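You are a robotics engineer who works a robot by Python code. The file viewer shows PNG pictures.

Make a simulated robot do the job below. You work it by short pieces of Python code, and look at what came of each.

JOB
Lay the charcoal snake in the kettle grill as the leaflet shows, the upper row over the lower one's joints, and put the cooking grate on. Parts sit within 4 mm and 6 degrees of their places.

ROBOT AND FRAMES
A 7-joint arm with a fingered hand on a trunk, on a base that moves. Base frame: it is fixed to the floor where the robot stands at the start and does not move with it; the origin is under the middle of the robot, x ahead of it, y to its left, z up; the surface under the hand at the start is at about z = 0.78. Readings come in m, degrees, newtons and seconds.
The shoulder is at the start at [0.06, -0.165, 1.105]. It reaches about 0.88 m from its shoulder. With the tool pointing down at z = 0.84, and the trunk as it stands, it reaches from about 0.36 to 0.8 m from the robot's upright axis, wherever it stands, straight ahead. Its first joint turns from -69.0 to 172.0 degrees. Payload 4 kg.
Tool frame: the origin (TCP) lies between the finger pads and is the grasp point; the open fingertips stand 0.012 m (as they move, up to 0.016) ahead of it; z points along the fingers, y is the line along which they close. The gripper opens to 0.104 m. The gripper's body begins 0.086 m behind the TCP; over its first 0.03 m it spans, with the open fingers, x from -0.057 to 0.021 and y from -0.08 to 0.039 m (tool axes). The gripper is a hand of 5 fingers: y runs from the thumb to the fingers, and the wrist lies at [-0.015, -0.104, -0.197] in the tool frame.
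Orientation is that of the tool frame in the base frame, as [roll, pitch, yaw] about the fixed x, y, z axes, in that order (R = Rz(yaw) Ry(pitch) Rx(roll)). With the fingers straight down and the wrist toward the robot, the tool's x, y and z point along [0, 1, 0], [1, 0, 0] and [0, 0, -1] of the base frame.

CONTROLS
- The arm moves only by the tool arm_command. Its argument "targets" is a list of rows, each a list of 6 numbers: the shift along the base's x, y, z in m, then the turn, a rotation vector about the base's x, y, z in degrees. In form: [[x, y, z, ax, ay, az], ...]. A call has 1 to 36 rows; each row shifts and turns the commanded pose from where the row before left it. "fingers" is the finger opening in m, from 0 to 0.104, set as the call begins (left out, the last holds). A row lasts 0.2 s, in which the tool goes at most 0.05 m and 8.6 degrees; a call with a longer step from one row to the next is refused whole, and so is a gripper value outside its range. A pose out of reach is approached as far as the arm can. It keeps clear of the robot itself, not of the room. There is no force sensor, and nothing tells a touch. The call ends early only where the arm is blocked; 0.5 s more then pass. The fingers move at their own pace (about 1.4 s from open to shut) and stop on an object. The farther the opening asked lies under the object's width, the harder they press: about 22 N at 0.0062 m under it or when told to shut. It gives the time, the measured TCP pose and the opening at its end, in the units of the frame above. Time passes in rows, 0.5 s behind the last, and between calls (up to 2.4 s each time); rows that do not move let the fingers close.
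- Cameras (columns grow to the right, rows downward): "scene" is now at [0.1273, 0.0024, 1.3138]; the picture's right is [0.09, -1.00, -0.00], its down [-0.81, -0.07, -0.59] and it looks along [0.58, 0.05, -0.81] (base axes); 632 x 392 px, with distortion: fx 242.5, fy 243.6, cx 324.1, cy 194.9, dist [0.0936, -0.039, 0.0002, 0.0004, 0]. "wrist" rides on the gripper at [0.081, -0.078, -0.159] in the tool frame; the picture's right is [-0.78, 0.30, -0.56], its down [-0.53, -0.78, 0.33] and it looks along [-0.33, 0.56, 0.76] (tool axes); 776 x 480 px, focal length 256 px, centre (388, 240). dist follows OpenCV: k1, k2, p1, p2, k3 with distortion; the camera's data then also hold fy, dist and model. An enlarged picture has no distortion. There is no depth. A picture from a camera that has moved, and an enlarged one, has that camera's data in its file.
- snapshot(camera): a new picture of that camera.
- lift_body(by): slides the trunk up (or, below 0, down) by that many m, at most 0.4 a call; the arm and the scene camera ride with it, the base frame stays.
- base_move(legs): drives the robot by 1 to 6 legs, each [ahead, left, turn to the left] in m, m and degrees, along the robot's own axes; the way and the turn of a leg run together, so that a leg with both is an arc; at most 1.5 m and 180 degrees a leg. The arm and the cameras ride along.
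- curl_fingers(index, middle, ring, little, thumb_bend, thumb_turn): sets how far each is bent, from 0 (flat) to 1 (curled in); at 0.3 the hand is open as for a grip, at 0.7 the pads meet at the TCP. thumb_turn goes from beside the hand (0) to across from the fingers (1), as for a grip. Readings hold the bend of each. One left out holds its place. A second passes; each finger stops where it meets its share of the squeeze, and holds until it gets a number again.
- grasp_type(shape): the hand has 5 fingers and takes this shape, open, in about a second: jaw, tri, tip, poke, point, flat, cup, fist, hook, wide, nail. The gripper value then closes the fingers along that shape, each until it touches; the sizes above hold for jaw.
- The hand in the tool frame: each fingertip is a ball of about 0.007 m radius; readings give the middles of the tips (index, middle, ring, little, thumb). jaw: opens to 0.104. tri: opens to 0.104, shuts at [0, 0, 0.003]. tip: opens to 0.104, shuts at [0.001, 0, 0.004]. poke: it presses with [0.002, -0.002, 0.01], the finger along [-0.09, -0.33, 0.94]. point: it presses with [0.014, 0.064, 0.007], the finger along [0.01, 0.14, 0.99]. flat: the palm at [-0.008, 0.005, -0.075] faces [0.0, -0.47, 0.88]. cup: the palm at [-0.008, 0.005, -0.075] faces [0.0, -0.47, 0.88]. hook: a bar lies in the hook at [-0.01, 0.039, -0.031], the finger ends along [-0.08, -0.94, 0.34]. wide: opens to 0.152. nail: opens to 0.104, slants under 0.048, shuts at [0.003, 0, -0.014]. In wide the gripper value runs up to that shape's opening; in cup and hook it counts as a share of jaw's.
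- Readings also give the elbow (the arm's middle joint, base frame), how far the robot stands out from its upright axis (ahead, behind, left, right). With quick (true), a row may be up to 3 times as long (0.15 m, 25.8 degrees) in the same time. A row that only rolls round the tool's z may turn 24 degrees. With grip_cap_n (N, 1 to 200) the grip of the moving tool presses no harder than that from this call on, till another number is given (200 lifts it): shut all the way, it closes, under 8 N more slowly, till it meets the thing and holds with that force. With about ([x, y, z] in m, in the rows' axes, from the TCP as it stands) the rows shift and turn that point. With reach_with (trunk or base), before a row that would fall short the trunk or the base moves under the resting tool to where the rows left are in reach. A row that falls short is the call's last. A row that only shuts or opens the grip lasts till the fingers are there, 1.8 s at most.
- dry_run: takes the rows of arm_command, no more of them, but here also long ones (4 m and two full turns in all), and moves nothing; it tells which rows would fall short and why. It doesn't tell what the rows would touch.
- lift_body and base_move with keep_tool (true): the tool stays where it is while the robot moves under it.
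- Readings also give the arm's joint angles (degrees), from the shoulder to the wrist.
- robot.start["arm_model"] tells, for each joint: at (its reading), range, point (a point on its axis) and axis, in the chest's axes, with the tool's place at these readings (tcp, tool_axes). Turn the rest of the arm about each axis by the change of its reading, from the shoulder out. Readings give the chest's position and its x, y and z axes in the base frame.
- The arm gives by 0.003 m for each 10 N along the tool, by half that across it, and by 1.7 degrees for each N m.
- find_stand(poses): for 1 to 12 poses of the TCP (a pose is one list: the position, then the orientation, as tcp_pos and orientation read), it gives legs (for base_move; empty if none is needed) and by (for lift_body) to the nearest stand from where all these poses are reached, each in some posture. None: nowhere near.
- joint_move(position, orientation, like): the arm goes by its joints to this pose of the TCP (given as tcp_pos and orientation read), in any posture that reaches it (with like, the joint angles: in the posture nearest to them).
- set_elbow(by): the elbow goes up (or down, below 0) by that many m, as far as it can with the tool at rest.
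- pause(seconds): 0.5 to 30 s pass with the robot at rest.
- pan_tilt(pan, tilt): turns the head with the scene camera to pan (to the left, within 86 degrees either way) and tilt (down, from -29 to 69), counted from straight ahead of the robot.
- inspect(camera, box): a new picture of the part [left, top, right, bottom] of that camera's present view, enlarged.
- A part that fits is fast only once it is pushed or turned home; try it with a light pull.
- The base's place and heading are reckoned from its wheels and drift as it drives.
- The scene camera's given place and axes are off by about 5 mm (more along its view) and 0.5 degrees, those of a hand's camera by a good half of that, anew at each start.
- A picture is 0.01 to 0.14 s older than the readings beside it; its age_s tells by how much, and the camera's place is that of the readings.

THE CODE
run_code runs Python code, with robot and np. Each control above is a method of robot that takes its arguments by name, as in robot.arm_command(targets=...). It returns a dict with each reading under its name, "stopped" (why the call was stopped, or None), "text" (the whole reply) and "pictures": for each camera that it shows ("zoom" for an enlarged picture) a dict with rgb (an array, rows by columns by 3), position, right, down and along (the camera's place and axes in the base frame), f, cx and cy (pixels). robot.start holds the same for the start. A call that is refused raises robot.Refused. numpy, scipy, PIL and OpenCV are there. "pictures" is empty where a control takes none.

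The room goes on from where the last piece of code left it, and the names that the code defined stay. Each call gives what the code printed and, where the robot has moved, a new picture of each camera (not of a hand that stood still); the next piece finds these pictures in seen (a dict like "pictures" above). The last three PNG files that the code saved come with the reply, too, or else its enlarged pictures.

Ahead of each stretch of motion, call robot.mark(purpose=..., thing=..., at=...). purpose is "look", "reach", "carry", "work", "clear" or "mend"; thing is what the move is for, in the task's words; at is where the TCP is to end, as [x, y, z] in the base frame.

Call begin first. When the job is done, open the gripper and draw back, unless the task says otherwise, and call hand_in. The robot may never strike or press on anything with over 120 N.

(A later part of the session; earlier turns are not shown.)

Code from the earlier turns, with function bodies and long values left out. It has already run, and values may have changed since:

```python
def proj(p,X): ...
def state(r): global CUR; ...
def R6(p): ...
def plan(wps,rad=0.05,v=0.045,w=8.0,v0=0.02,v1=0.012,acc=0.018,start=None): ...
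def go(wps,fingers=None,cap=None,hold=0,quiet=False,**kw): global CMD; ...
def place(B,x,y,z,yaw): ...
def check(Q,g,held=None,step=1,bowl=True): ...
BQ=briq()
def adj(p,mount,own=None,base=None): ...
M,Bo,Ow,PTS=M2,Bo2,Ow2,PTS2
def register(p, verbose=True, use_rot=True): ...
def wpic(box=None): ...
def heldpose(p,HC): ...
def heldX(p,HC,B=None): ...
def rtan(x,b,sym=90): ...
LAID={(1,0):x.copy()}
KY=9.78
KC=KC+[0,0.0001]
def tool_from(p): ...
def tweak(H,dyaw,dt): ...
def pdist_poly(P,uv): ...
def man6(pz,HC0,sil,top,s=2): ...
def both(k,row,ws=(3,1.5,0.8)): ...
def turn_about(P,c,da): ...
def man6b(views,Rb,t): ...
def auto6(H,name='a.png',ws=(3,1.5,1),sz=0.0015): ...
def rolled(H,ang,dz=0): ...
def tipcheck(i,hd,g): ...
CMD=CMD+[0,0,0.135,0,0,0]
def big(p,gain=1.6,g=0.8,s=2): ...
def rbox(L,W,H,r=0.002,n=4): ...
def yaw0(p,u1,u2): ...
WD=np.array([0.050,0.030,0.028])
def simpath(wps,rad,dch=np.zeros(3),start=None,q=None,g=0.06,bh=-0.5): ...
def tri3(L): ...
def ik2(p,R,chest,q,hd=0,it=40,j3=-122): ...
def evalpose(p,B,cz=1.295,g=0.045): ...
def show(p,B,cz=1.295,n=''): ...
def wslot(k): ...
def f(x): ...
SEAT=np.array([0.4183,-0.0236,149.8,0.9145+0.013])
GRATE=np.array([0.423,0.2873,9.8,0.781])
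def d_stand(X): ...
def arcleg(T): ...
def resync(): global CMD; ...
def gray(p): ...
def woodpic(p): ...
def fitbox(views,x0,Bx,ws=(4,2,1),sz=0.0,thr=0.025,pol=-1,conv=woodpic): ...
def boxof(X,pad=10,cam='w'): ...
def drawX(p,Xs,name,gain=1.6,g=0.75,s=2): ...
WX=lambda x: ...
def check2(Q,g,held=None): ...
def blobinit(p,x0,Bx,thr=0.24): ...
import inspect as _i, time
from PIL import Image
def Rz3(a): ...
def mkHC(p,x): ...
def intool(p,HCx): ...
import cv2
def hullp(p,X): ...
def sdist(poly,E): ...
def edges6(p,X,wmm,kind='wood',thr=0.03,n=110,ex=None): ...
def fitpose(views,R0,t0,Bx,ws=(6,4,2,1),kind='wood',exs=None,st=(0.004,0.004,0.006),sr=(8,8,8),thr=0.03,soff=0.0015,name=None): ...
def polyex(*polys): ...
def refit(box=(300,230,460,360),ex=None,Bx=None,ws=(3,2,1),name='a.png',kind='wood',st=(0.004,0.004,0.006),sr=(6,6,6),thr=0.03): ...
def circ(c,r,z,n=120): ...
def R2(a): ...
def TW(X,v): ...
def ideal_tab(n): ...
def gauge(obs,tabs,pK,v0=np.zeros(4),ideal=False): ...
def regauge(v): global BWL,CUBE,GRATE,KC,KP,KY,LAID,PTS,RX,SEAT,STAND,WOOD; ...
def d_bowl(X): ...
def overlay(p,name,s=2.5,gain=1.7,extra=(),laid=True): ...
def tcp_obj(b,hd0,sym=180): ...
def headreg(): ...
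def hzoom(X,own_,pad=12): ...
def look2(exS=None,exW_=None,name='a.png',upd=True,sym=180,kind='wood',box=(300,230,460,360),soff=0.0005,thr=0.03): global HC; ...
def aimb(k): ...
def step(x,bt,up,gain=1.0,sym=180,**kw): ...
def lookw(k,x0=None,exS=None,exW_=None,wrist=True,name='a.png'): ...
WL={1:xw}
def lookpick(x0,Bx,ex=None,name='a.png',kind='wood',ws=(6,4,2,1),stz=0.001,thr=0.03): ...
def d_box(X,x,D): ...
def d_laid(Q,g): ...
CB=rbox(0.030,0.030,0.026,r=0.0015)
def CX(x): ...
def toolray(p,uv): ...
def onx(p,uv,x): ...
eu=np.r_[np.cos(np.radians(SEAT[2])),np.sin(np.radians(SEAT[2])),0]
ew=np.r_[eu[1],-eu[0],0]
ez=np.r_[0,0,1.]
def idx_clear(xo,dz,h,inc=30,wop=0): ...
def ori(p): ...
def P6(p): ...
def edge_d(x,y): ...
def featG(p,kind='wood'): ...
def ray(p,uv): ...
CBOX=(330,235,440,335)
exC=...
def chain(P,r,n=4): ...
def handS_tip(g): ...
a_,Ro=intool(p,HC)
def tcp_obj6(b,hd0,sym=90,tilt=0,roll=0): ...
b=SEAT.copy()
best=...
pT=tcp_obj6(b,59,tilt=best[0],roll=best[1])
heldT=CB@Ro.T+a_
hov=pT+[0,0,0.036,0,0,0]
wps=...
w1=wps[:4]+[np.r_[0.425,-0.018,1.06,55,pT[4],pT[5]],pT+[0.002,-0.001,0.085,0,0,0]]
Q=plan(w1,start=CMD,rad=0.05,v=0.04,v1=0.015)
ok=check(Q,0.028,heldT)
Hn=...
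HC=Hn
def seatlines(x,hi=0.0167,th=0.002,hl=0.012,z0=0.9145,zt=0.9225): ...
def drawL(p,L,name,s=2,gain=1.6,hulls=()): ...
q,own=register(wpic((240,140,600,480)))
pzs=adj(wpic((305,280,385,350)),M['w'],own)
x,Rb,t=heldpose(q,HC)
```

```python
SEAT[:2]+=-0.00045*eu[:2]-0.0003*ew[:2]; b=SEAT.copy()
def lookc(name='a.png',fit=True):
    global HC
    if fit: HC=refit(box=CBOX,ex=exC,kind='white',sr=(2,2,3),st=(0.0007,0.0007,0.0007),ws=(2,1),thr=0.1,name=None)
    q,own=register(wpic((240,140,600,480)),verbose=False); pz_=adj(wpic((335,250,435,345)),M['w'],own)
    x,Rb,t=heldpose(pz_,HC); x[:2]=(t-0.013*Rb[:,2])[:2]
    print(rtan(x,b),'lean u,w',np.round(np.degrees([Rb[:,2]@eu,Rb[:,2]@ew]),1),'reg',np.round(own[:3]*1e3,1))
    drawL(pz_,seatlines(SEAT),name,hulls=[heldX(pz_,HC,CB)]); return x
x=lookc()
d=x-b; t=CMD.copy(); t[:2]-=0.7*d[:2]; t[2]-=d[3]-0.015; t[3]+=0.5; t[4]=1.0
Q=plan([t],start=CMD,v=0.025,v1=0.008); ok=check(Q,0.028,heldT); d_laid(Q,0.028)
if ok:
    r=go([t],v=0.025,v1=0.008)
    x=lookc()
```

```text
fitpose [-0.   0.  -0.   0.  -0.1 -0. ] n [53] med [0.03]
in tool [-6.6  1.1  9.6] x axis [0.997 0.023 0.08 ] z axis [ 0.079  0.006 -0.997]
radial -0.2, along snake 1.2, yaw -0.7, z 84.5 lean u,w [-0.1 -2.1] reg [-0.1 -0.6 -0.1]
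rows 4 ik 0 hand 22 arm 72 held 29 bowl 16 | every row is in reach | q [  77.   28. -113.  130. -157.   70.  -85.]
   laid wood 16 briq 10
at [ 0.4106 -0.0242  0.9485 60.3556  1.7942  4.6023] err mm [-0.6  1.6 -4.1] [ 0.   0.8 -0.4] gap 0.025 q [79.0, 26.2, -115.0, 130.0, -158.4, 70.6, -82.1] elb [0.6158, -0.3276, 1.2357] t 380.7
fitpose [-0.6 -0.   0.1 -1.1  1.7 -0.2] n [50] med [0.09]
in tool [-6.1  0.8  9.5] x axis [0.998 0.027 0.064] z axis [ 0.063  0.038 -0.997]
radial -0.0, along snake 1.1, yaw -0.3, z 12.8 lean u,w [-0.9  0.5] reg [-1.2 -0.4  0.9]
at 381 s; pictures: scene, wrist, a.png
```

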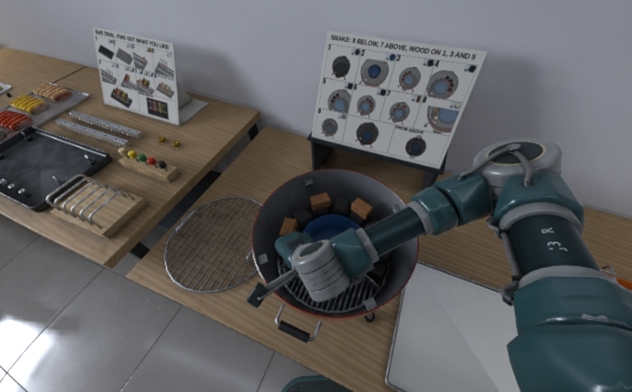

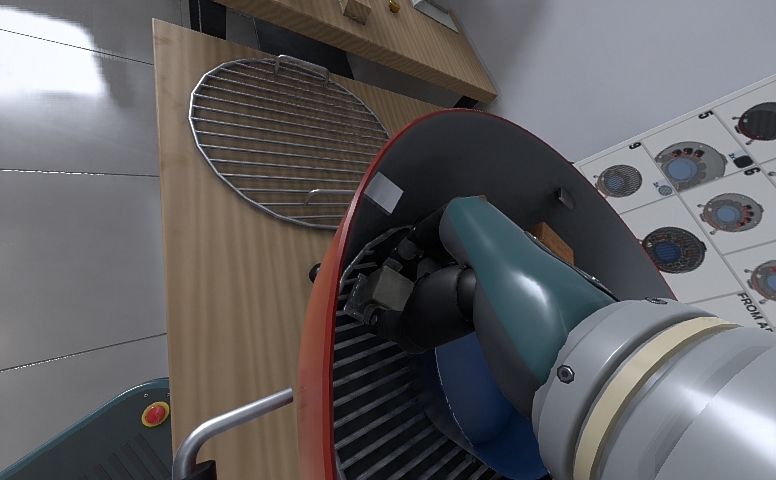

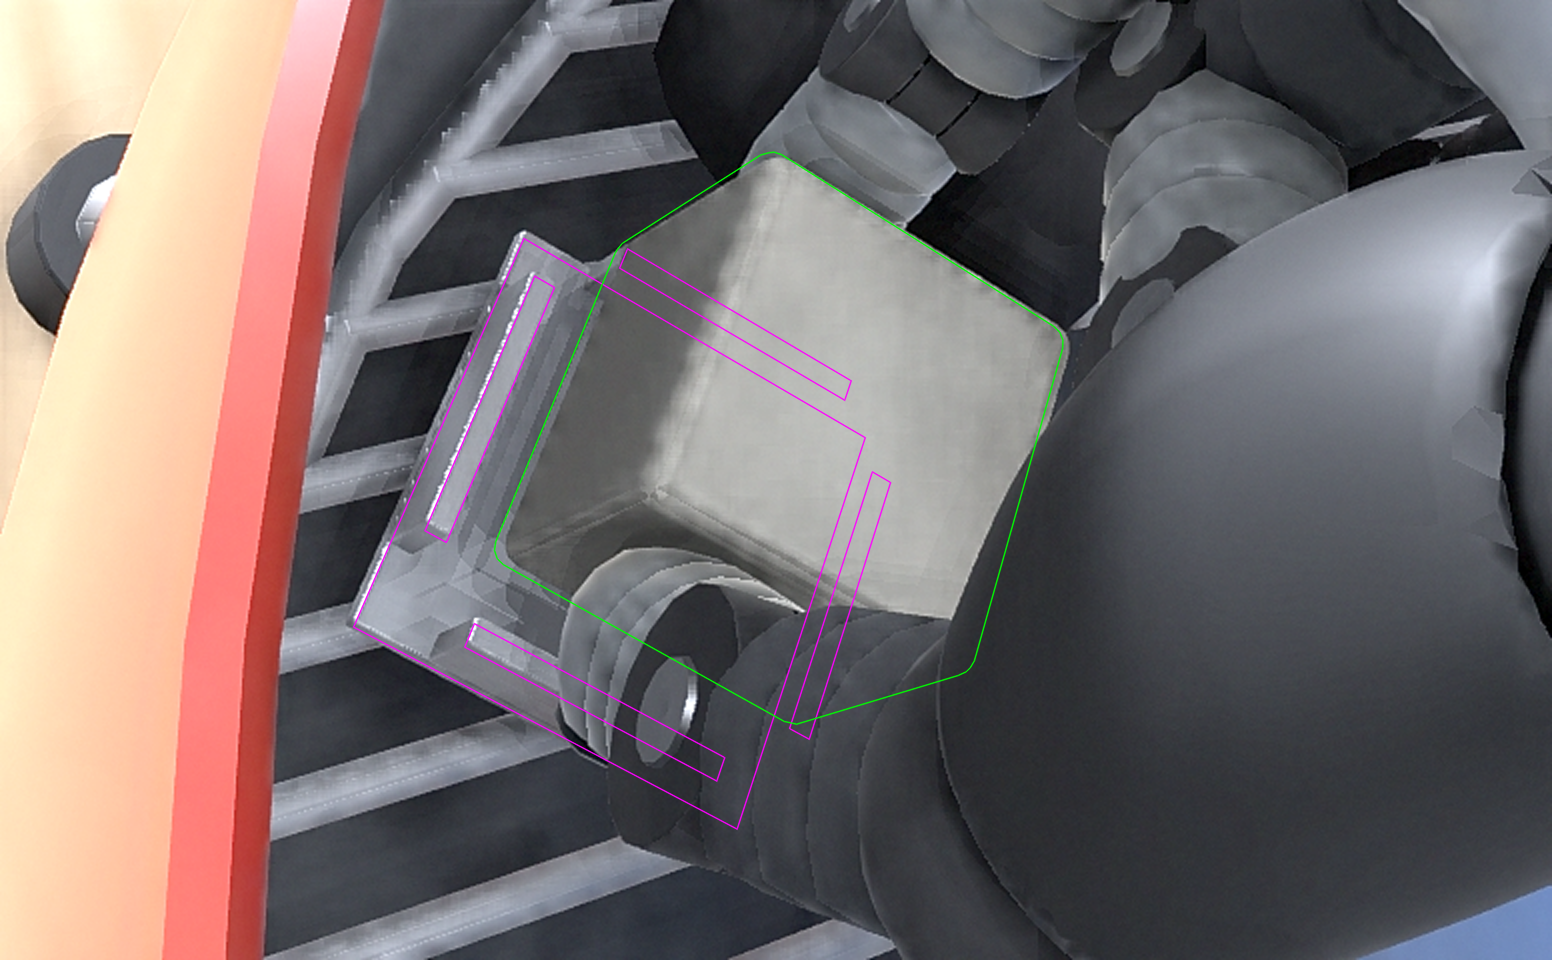

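```python
HC=Hn
x=lookc(fit=False)
```

```text
radial -0.8, along snake 1.8, yaw -0.0, z 12.8 lean u,w [-0.1 -1.3] reg [-1.2 -0.4  0.9]
at 381 s; pictures: a.png
```

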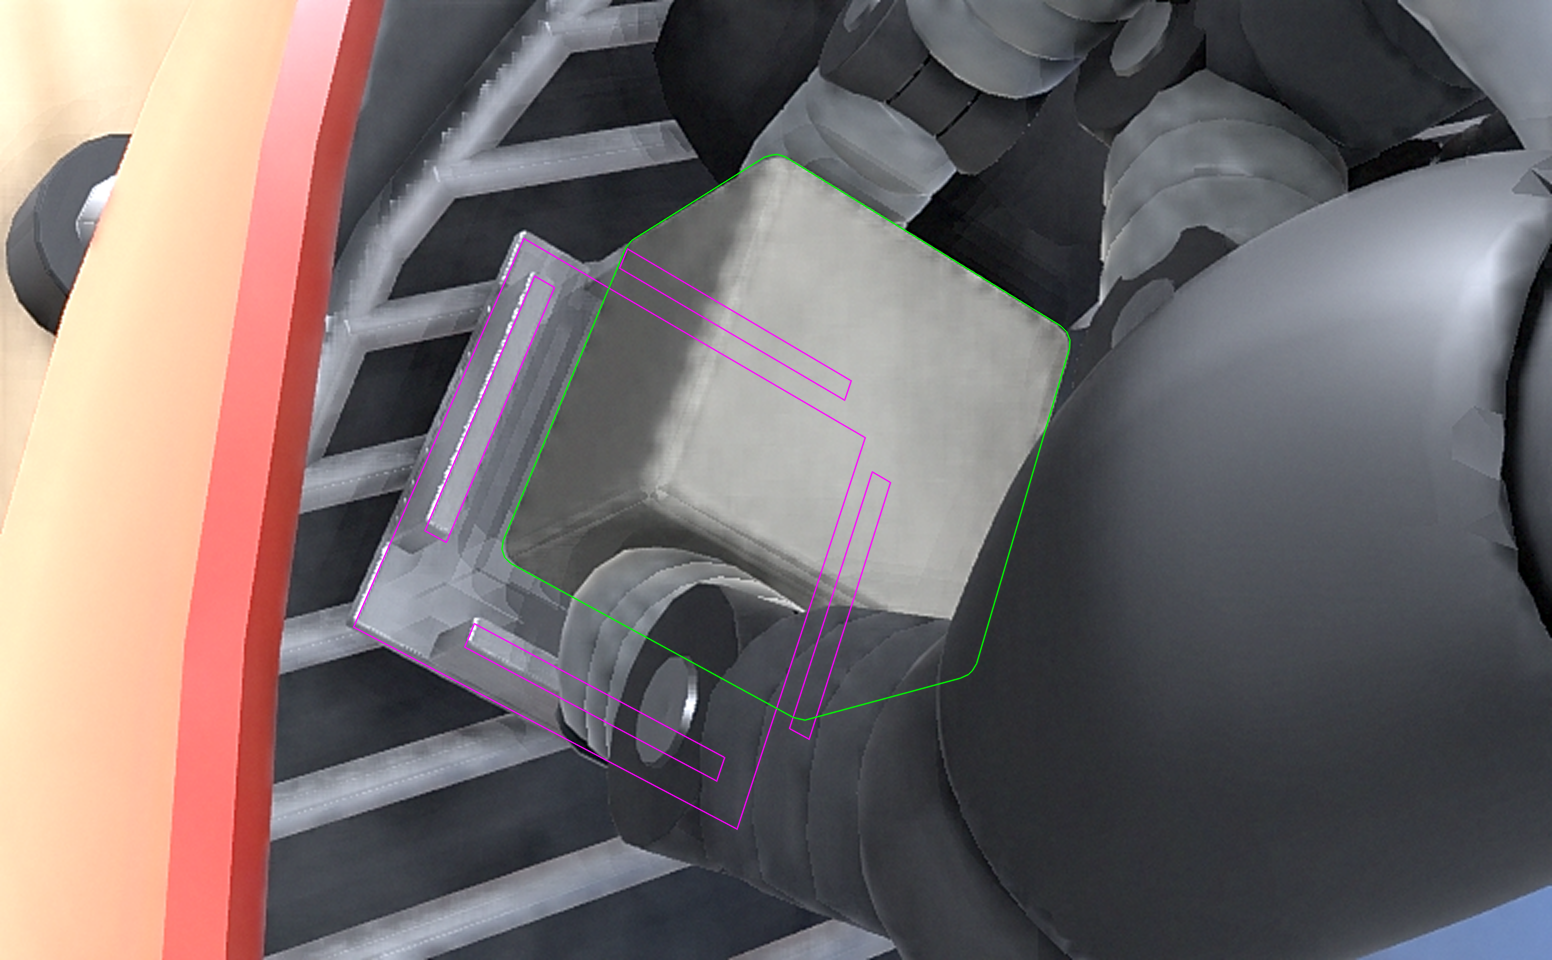

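```python
SEAT[:2]+=0.0003*eu[:2]+0.0002*ew[:2]; b=SEAT.copy()
t=CMD.copy(); t[:3]+=0.0011*eu-0.0018*ew-0.003*ez
r=go([t],v=0.004,v0=0.004,v1=0.004)
x=lookc(fit=False)
```

```text
at [ 0.4079 -0.0256  0.9495 60.3556  1.7942  4.6023] err mm [-1.5  1.2 -0.1] [ 0.   0.8 -0.4] gap 0.025 q [78.6, 26.1, -115.2, 130.2, -158.9, 71.0, -81.8] elb [0.6169, -0.3263, 1.2339] t 381.4
radial 0.1, along snake -2.0, yaw -0.1, z 11.3 lean u,w [-0.1 -1.3] reg [1.1 0.7 0.9]
at 381 s; pictures: scene, wrist, a.png
```

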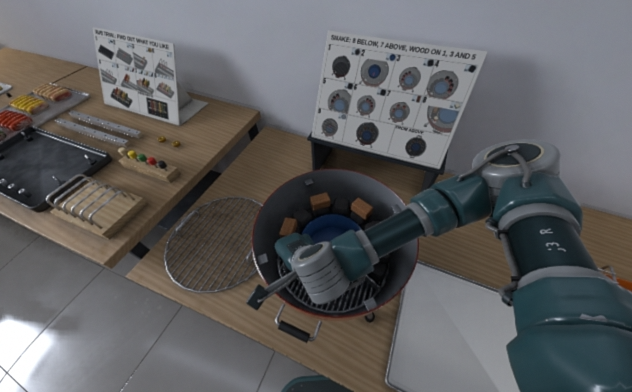

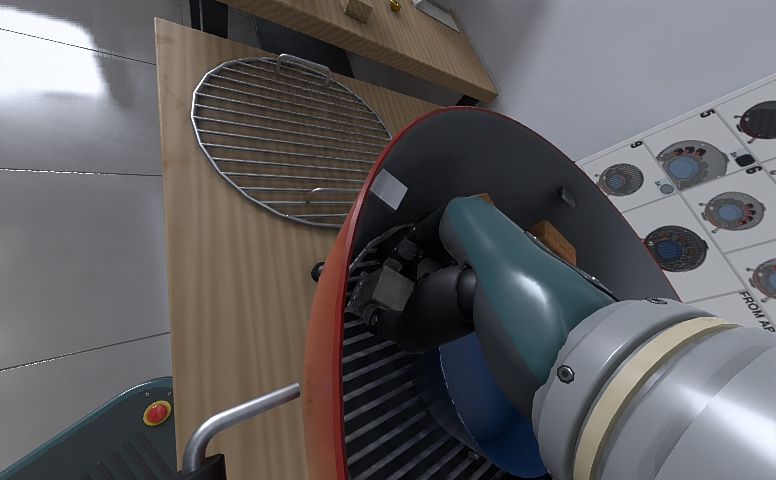

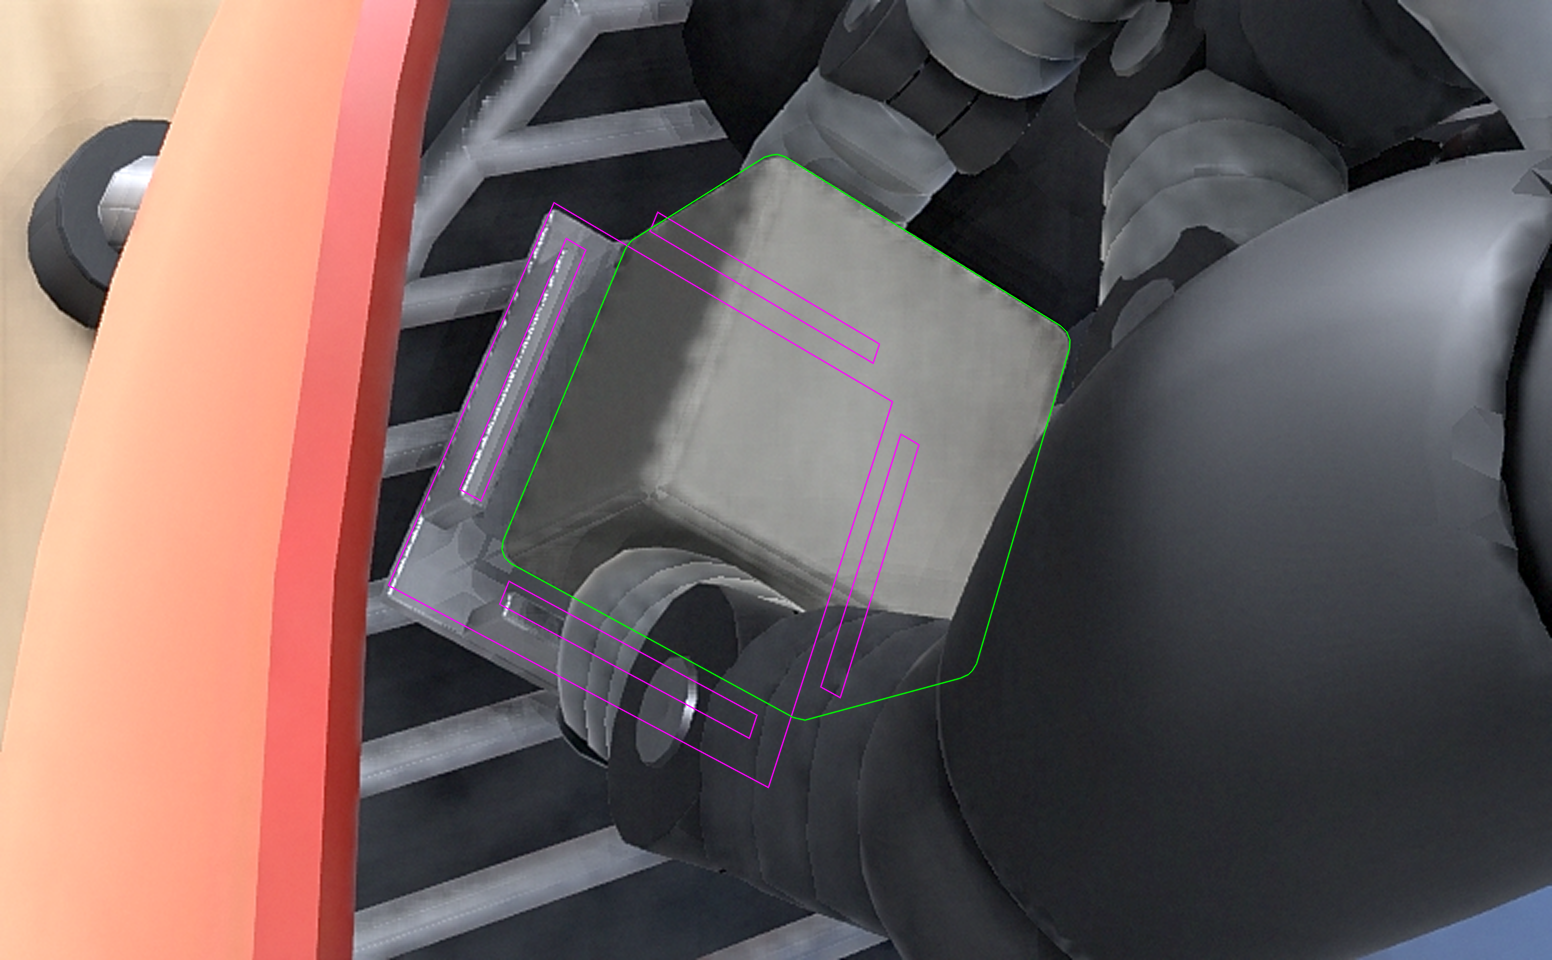

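```python
t=CMD.copy(); t[:3]+=0.0005*ew-0.0072*ez
r=go([t],v=0.003,v0=0.003,v1=0.003)
x=lookc(fit=False); print(CUR['finger_gap'],CUR['fingertips'])
```

```text
at [ 0.4094 -0.0244  0.9399 60.3556  1.7942  4.6023] err mm [-0.2  1.9 -2.5] [ 0.   0.8 -0.4] gap 0.025 q [77.8, 26.0, -115.7, 129.2, -160.0, 70.4, -81.7] elb [0.6167, -0.3285, 1.2294] t 382.6
radial -0.4, along snake -0.4, yaw -0.0, z 3.3 lean u,w [-0.1 -1.3] reg [ 1.2 -0.8 -0.5]
0.025 [[0.0014, 0.0194, 0.0037], [-0.0095, -0.0027, -0.0594], [-0.0254, -0.0041, -0.0659], [-0.0369, -0.0048, -0.0693], [-0.0019, -0.0209, 0.0028]]
at 383 s; pictures: scene, wrist, a.png
```

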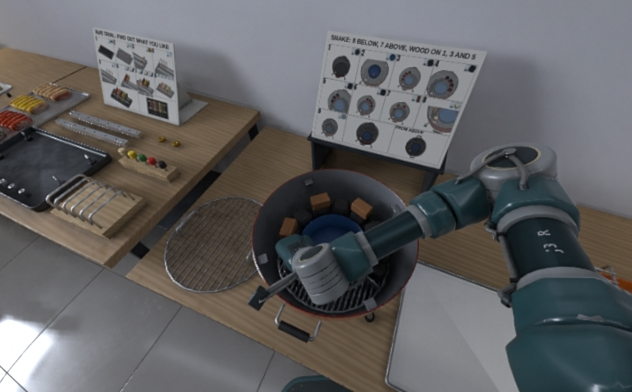

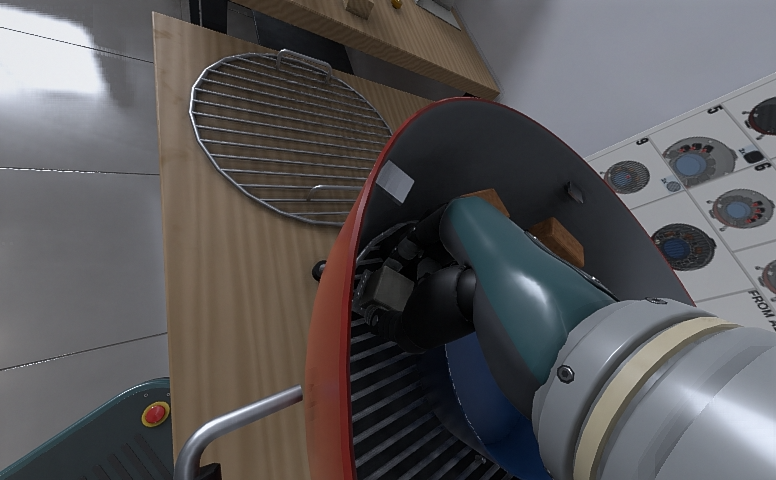

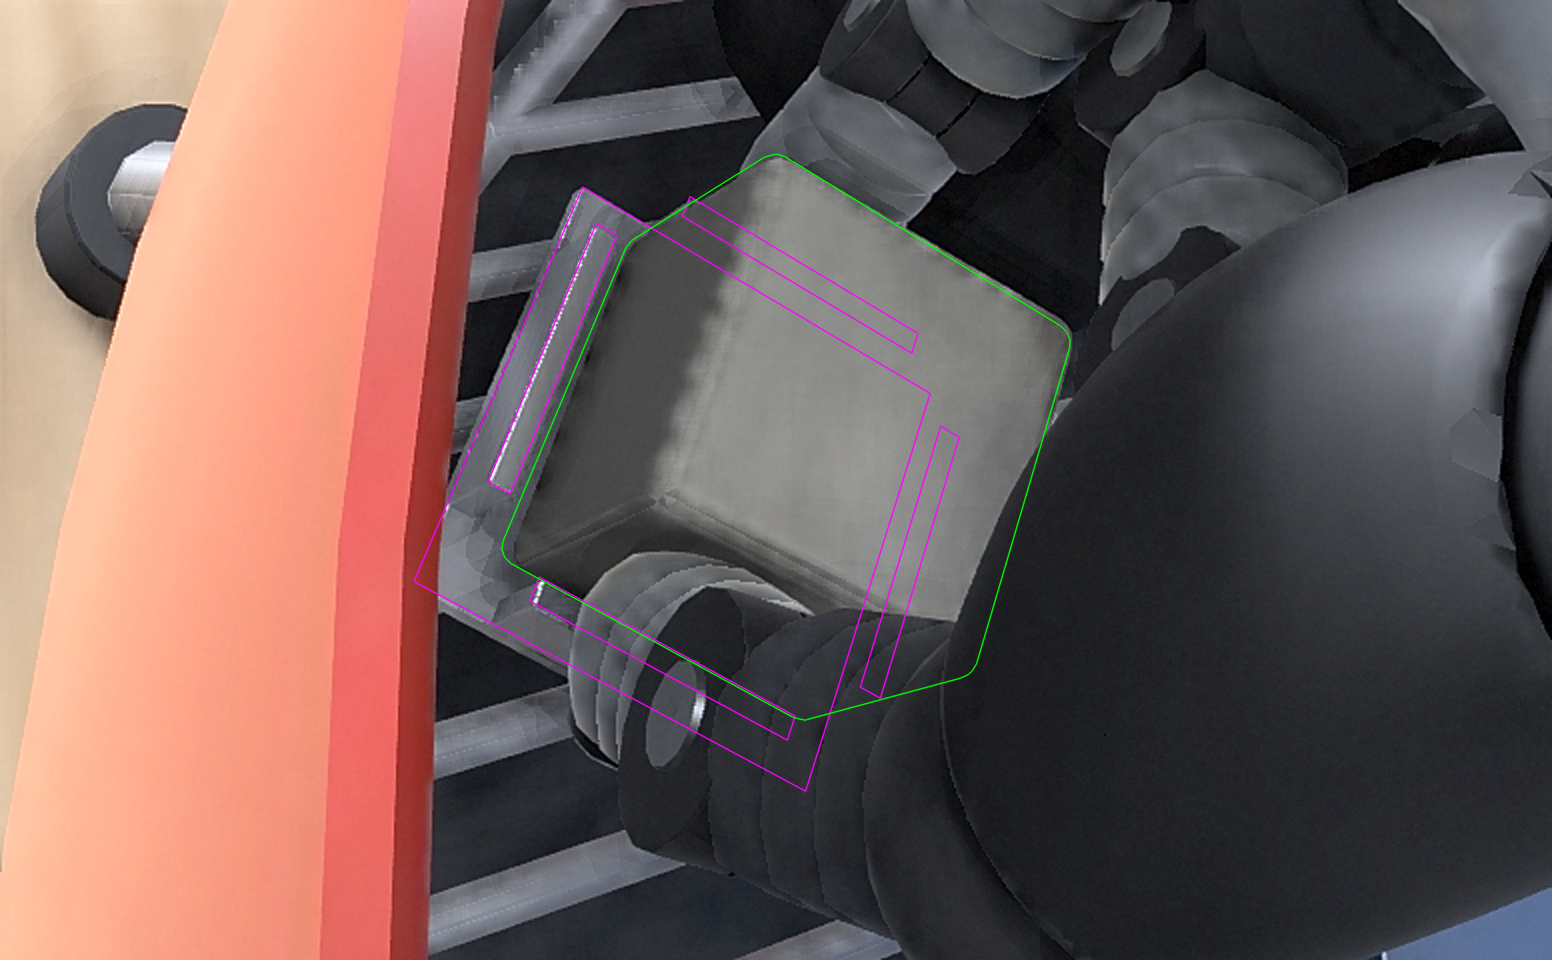

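```python
print(idx_clear(0.0075,0.0065,0.0033,28,0.0019))
robot.mark(purpose='clear',thing='white lighter cube in its seat',at=[0.43,-0.02,1.07])
r=state(robot.arm_command(targets=[[0]*6],fingers=0.034))
print(CUR['finger_gap'],CUR['fingertips'])
q,own=register(wpic((240,140,600,480)),verbose=False); pz_=adj(wpic((335,250,435,345)),M['w'],own)
drawL(pz_,seatlines(SEAT),'a.png',hulls=[CX(SEAT)],gain=2.2)
print(np.round(tool_from(pz_)[0],4))
```

```text
1.3894097290445273
0.0326 [[-0.0003, 0.0224, 0.0042], [-0.0082, -0.0026, -0.0539], [-0.0244, -0.0061, -0.0615], [-0.0376, -0.0077, -0.0681], [-0.0012, -0.0245, 0.0027]]
[ 0.4104 -0.0255  0.9409]
at 384 s; pictures: scene, wrist, a.png
```

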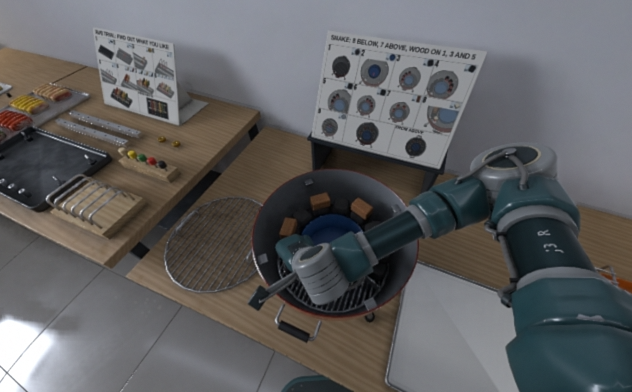

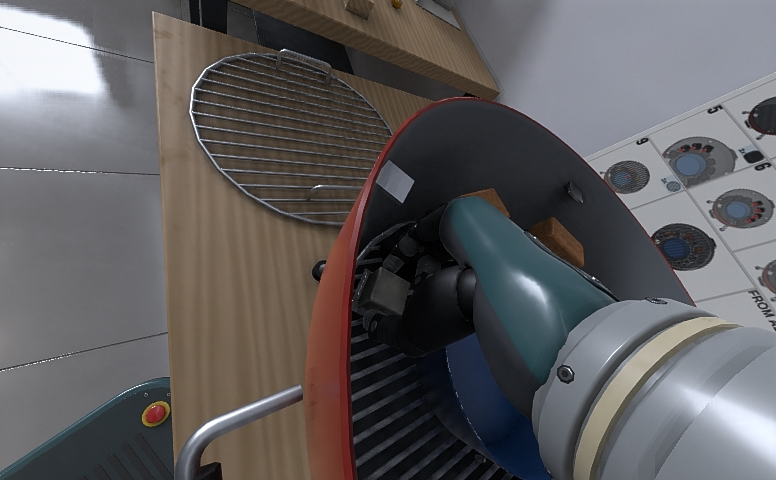

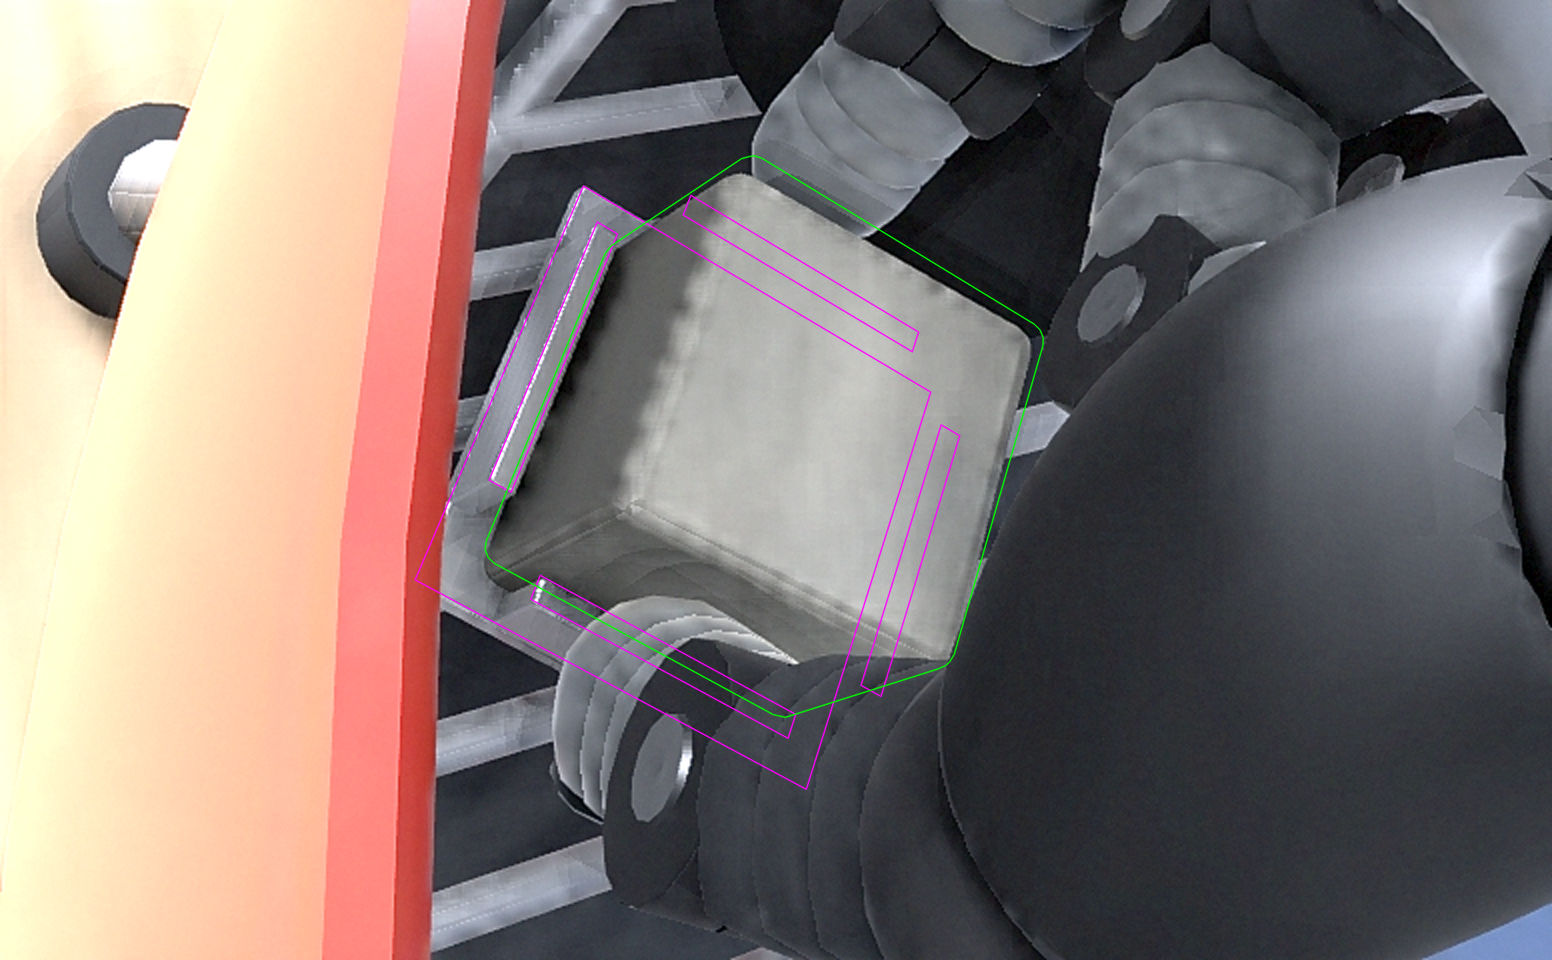

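```python
g1=wpic((185,120,305,220)); g2=wpic((255,35,355,105)); g3=wpic((280,160,380,235))
for n,p in zip('abc',(g1,g2,g3)):
    im=np.clip(255*(p['rgb']/255.*1.3)**0.85,0,255).astype(np.uint8); Image.fromarray(im).resize((1552,960),Image.LANCZOS).save(n+'.png')
```

```text
at 384 s; pictures: a.png, b.png, c.png
```

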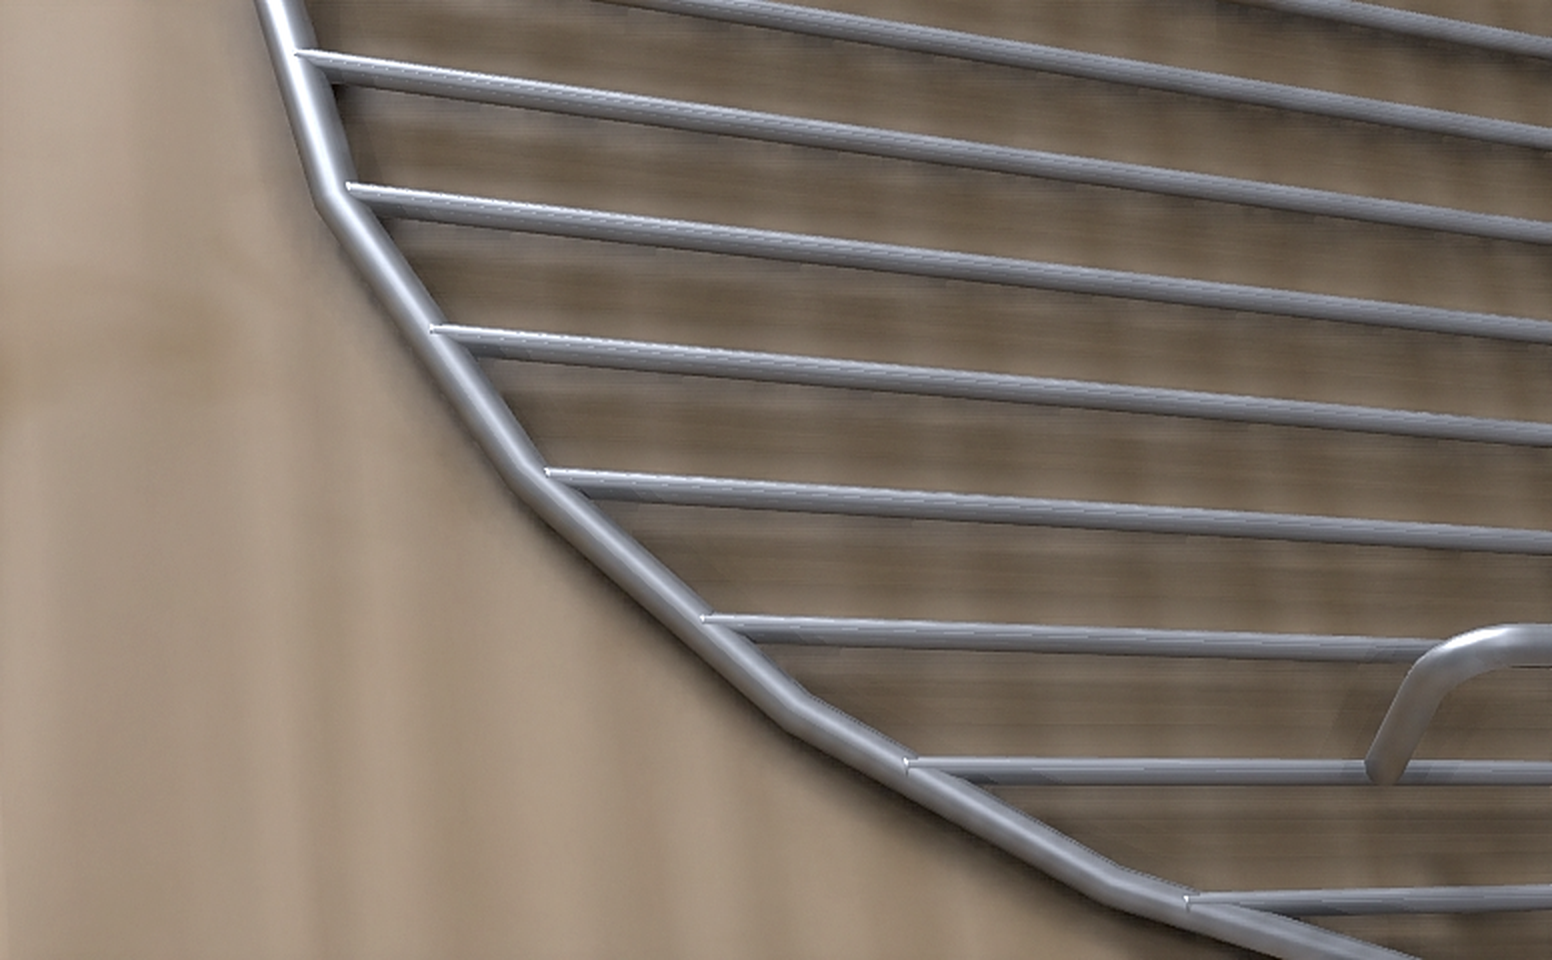

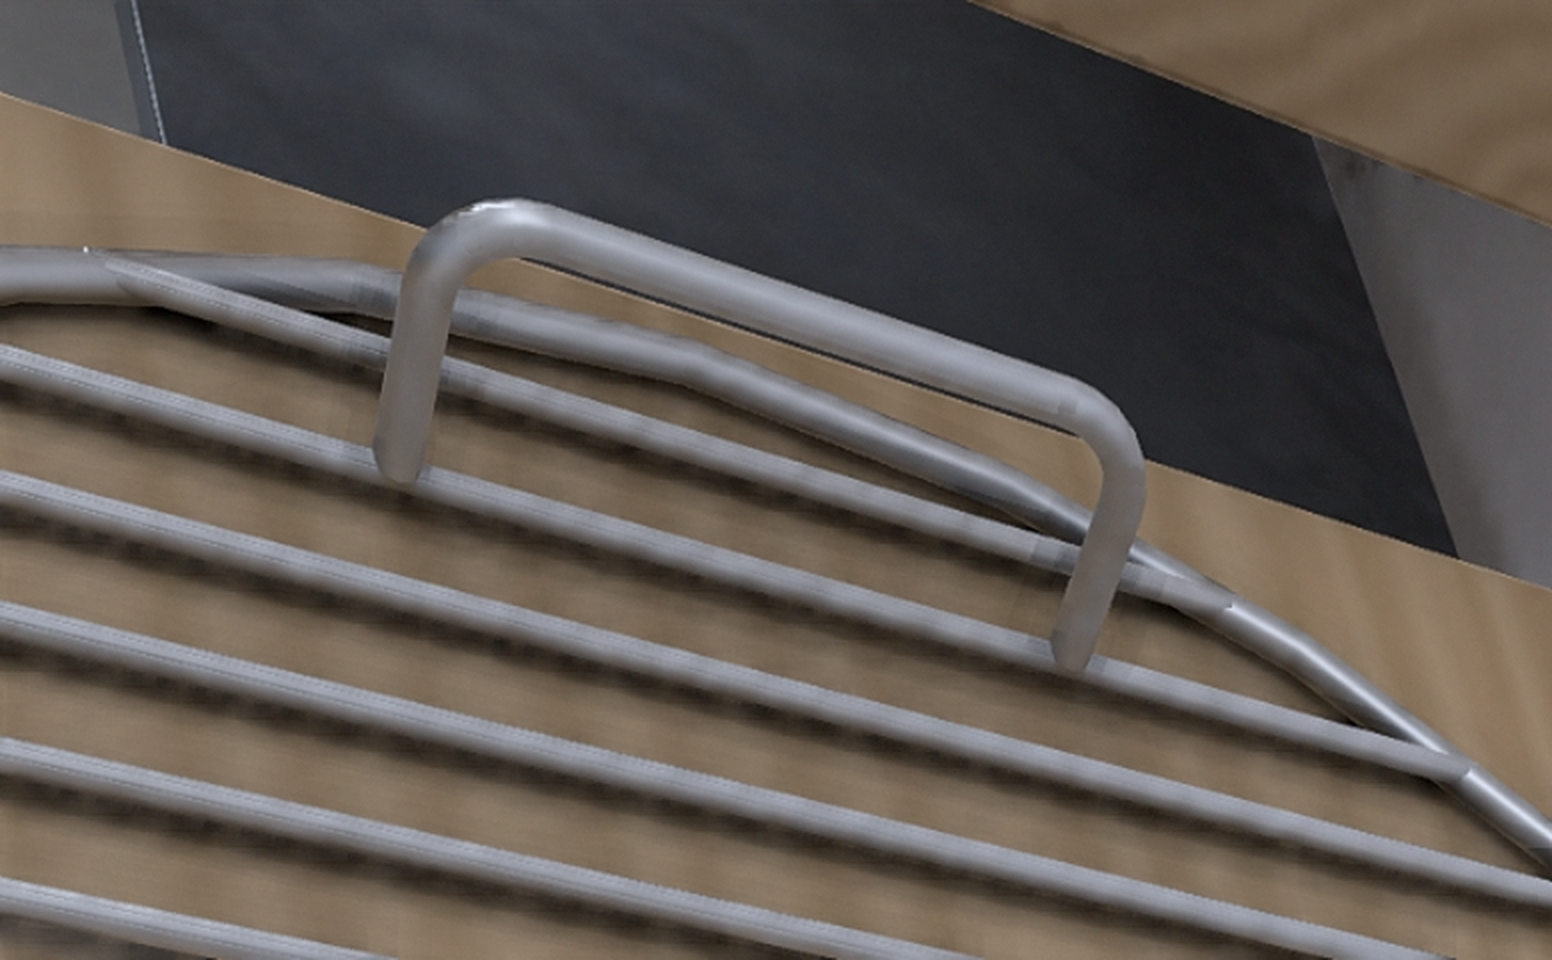

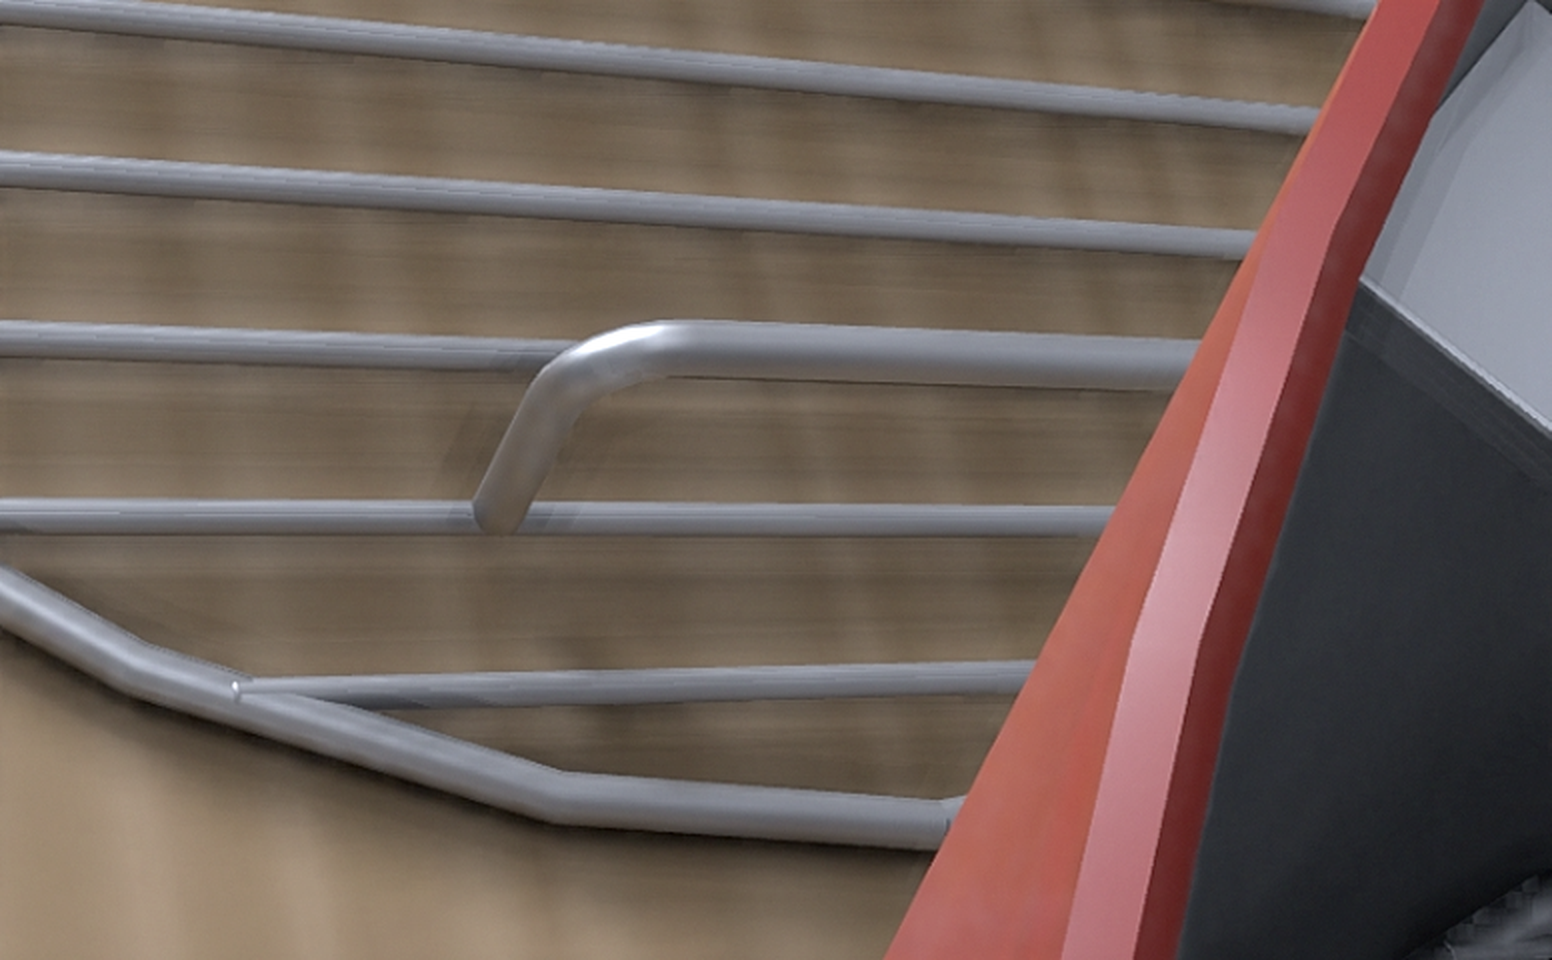

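```python
print(GRATE,KC,KY)
res=[]; t0=time.time()
def gposes(hd):
    g0=np.r_[GRATE[:2],0.787,hd,0,0]; g1=np.r_[KC,1.028,hd,0,0]
    return [g0,g1,g0+[0,0.01,0.28,0,0,0],g1+[0,0,0.045,0,0,0]]
for hd in (KY+90,KY-90):
  PG=gposes(hd)
  for x_ in np.arange(-0.11,0.17,0.05):
    for y_ in np.arange(-0.35,0.32,0.07):
      if edge_d(x_,y_)<0.125: continue
      if hd>0 and y_>0.05: continue
      if hd<0 and y_<0: continue
      for h_ in ((30,50,70,90) if hd>0 else (-15,0,15,30)):
        for cz in (1.22,1.3):
          m=[]
          for p_ in PG:
            o=evalpose(p_,(x_,y_,h_),cz); m.append(min(o[3],o[4][3]-20) if o[0]<0.002 and o[1]>0.03 else -1)
            if m[-1]<3: break
          if len(m)==4: res.append((min(m),hd,x_,y_,h_,cz))
print(time.time()-t0)
for sg in (1,-1):
    for r_ in sorted([r for r in res if r[1]*sg>0],key=lambda r:-r[0])[:10]: print(np.round(r_,3))
    print()
```

```text
[0.4247 0.2848 9.12   0.781 ] [ 0.516  -0.0856] 9.1
15.272321224212646

[ 20.796 -80.9    -0.01    0.28    0.      1.3  ]
[ 19.977 -80.9    -0.06    0.28    0.      1.3  ]
[ 18.636 -80.9    -0.11    0.28    0.      1.3  ]
[ 18.505 -80.9    -0.06    0.28    0.      1.22 ]
[ 16.946 -80.9     0.04    0.28    0.      1.3  ]
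[ 16.348 -80.9    -0.11    0.28    0.      1.22 ]
[ 15.884 -80.9    -0.06    0.28   15.      1.3  ]
[ 15.408 -80.9    -0.11    0.21   15.      1.3  ]
[ 15.323 -80.9    -0.06    0.21   15.      1.3  ]
[ 15.322 -80.9    -0.11    0.28   15.      1.3  ]
at 384 s; pictures: none, as the robot has not moved
```

```python
PG=gposes(KY-90)
for Bs in [(-0.01,0.28,0.),(0.0,0.22,0.),(0.0,0.22,10.),(0.0,0.15,10.),(-0.03,0.12,20.),(0.03,0.2,-10.),(0.0,0.28,-10.)]:
  for cz in (1.295,):
    print(Bs,cz, 'foot %.3f'%np.hypot(Bs[0]-0.245,Bs[1]-0.39))
    for p_,n in zip(PG,('pick','place','pick up','place up')): show(p_,Bs,cz,n)
```

```text
(-0.01, 0.28, 0.0) 1.295 foot 0.278
   pick ik 0 arm 87 hand 193 margin 22 [  70.    2. -121.   79. -114.   93.   -9.]
   place ik 0 arm 158 hand 123 margin 24 [ 104.   59. -121.  101. -117.   91.  -54.]
   pick up ik 0 arm 312 hand 166 margin 22 [ 116.    2. -122.  103.  -75.   93.  -10.]
   place up ik 0 arm 200 hand 138 margin 20 [ 110.   59. -121.  102. -114.   95.  -57.]
(0.0, 0.22, 0.0) 1.295 foot 0.298
   pick ik 0 arm 78 hand 193 margin 16 [  68.   -7. -121.   71. -111.   94.   -9.]
   place ik 0 arm 158 hand 123 margin 21 [ 104.   53. -121.  106. -114.   94.  -45.]
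   pick up ik 0 arm 306 hand 166 margin 15 [ 116.   -8. -121.   95.  -69.   93.   -9.]
   place up ik 0 arm 200 hand 138 margin 18 [ 111.   53. -121.  107. -110.   97.  -47.]
(0.0, 0.22, 10.0) 1.295 foot 0.298
   pick ik 0 arm 82 hand 193 margin 23 [  70.    3. -121.   78. -108.   92.   -3.]
   place ik 0 arm 158 hand 123 margin 17 [ 105.   69. -121.  111. -117.   98.  -45.]
   pick up ik 0 arm 293 hand 166 margin 20 [ 115.    4. -122.  102.  -71.   95.   -4.]
   place up ik 0 arm 200 hand 138 margin 13 [ 112.   69. -121.  113. -114.  102.  -48.]
(0.0, 0.15, 10.0) 1.295 foot 0.343
   pick ik 0 arm 78 hand 193 margin 15 [  68.   -8. -121.   64. -104.   93.   -7.]
   place ik 0 arm 158 hand 123 margin 15 [ 105.   58. -122.  112. -111.  100.  -35.]
   pick up ik 0 arm 283 hand 166 margin 15 [ 114.   -8. -121.   89.  -66.   96.   -6.]
   place up ik 0 arm 200 hand 138 margin 12 [ 112.   58. -122.  113. -107.  103.  -38.]
(-0.03, 0.12, 20.0) 1.295 foot 0.385
   pick ik 0 arm 90 hand 193 margin 20 [  70.   -3. -121.   60. -100.   91.   -8.]
   place ik 0 arm 158 hand 123 margin 13 [ 105.   66. -122.  111. -111.  102.  -35.]
   pick up ik 0 arm 277 hand 166 margin 16 [ 110.    1. -122.   85.  -68.   99.   -7.]
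   place up ik 0 arm 200 hand 138 margin 9 [ 112.   67. -122.  112. -108.  106.  -37.]
(0.03, 0.2, -10.0) 1.295 foot 0.287
   pick ik 0 arm 60 hand 193 margin 4 [  62.  -19. -120.   66. -115.   98.  -11.]
   place ik 0 arm 158 hand 123 margin 22 [ 105.   38. -121.  106. -110.   93.  -40.]
   pick up ik 0 arm 304 hand 166 margin 1 [ 119.  -22. -117.   91.  -66.   92.  -11.]
   place up ik 0 arm 200 hand 138 margin 20 [ 111.   38. -122.  108. -105.   95.  -43.]
(0.0, 0.28, -10.0) 1.295 foot 0.269
   pick ik 0 arm 83 hand 193 margin 15 [  67.   -8. -121.   75. -116.   94.  -13.]
   place ik 0 arm 158 hand 123 margin 26 [ 103.   44. -121.   97. -114.   88.  -54.]
   pick up ik 0 arm 319 hand 166 margin 13 [ 118.  -10. -120.   99.  -72.   90.  -14.]
   place up ik 0 arm 200 hand 138 margin 24 [ 109.   45. -121.   98. -110.   91.  -56.]
at 384 s; pictures: none, as the robot has not moved
```

```python
a=CMD.copy()
wps=[a+np.r_[0.0005*ew[:2],0.03,0,0,0],np.r_[0.415,-0.022,1.03,58,0.5,4],np.r_[0.45,-0.005,1.085,42,0,2],np.r_[0.535,0.0,1.11,5,0,0],np.r_[0.53,-0.03,1.12,-54,0,0]]
Q=plan(wps,start=CMD,rad=0.025,v0=0.005); ok=check(Q,0.034,None); d_laid(Q,0.034); print(np.round(Q[:6],4))
if ok:
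    r=go(wps,rad=0.025,v0=0.005)
    qs,owns=headreg(); print(np.round(owns[:3]*1e3,1))
    ph=hzoom(np.r_[CX(SEAT),place(BQ,*LAID[(1,0)][[0,1,3,2]]),WX(WL[1])],owns,pad=4)
    overlay(ph,'a.png',s=2.5,gain=1.3,extra=[place(BQ,*LAID[(1,0)][[0,1,3,2]]),CX(SEAT),WX(wslot(1))])
```

```text
rows 19 ik 0 hand 20 arm 62 held 1000 bowl 8 | every row is in reach | q [ 111.    9. -112.   98.  -77.  106.  -10.]
   laid wood 15 briq 4
[[ 0.4096 -0.0263  0.9424 60.3114  1.      5.    ]
 [ 0.4097 -0.0262  0.9541 60.3114  1.      5.    ]
 [ 0.4109 -0.0251  0.983  59.8288  0.8956  4.7912]
 [ 0.4166 -0.0214  1.0254 57.263   0.5383  4.0098]
 [ 0.433  -0.0132  1.0584 49.7512  0.2422  2.9689]
 [ 0.4504 -0.0068  1.0798 41.9345  0.0595  2.1314]]
at [  0.529   -0.0276   1.1176 -53.8995   0.3     -0.1   ] err mm [-1.   2.4 -2.4] [ 0.1  0.3 -0.1] gap 0.0344 q [113.9, 7.0, -113.8, 97.3, -74.2, 104.9, -10.5] elb [0.5632, -0.2322, 1.4274] t 388.6
[-0.  -0.1 -0. ]
at 389 s; pictures: scene, wrist, a.png
```

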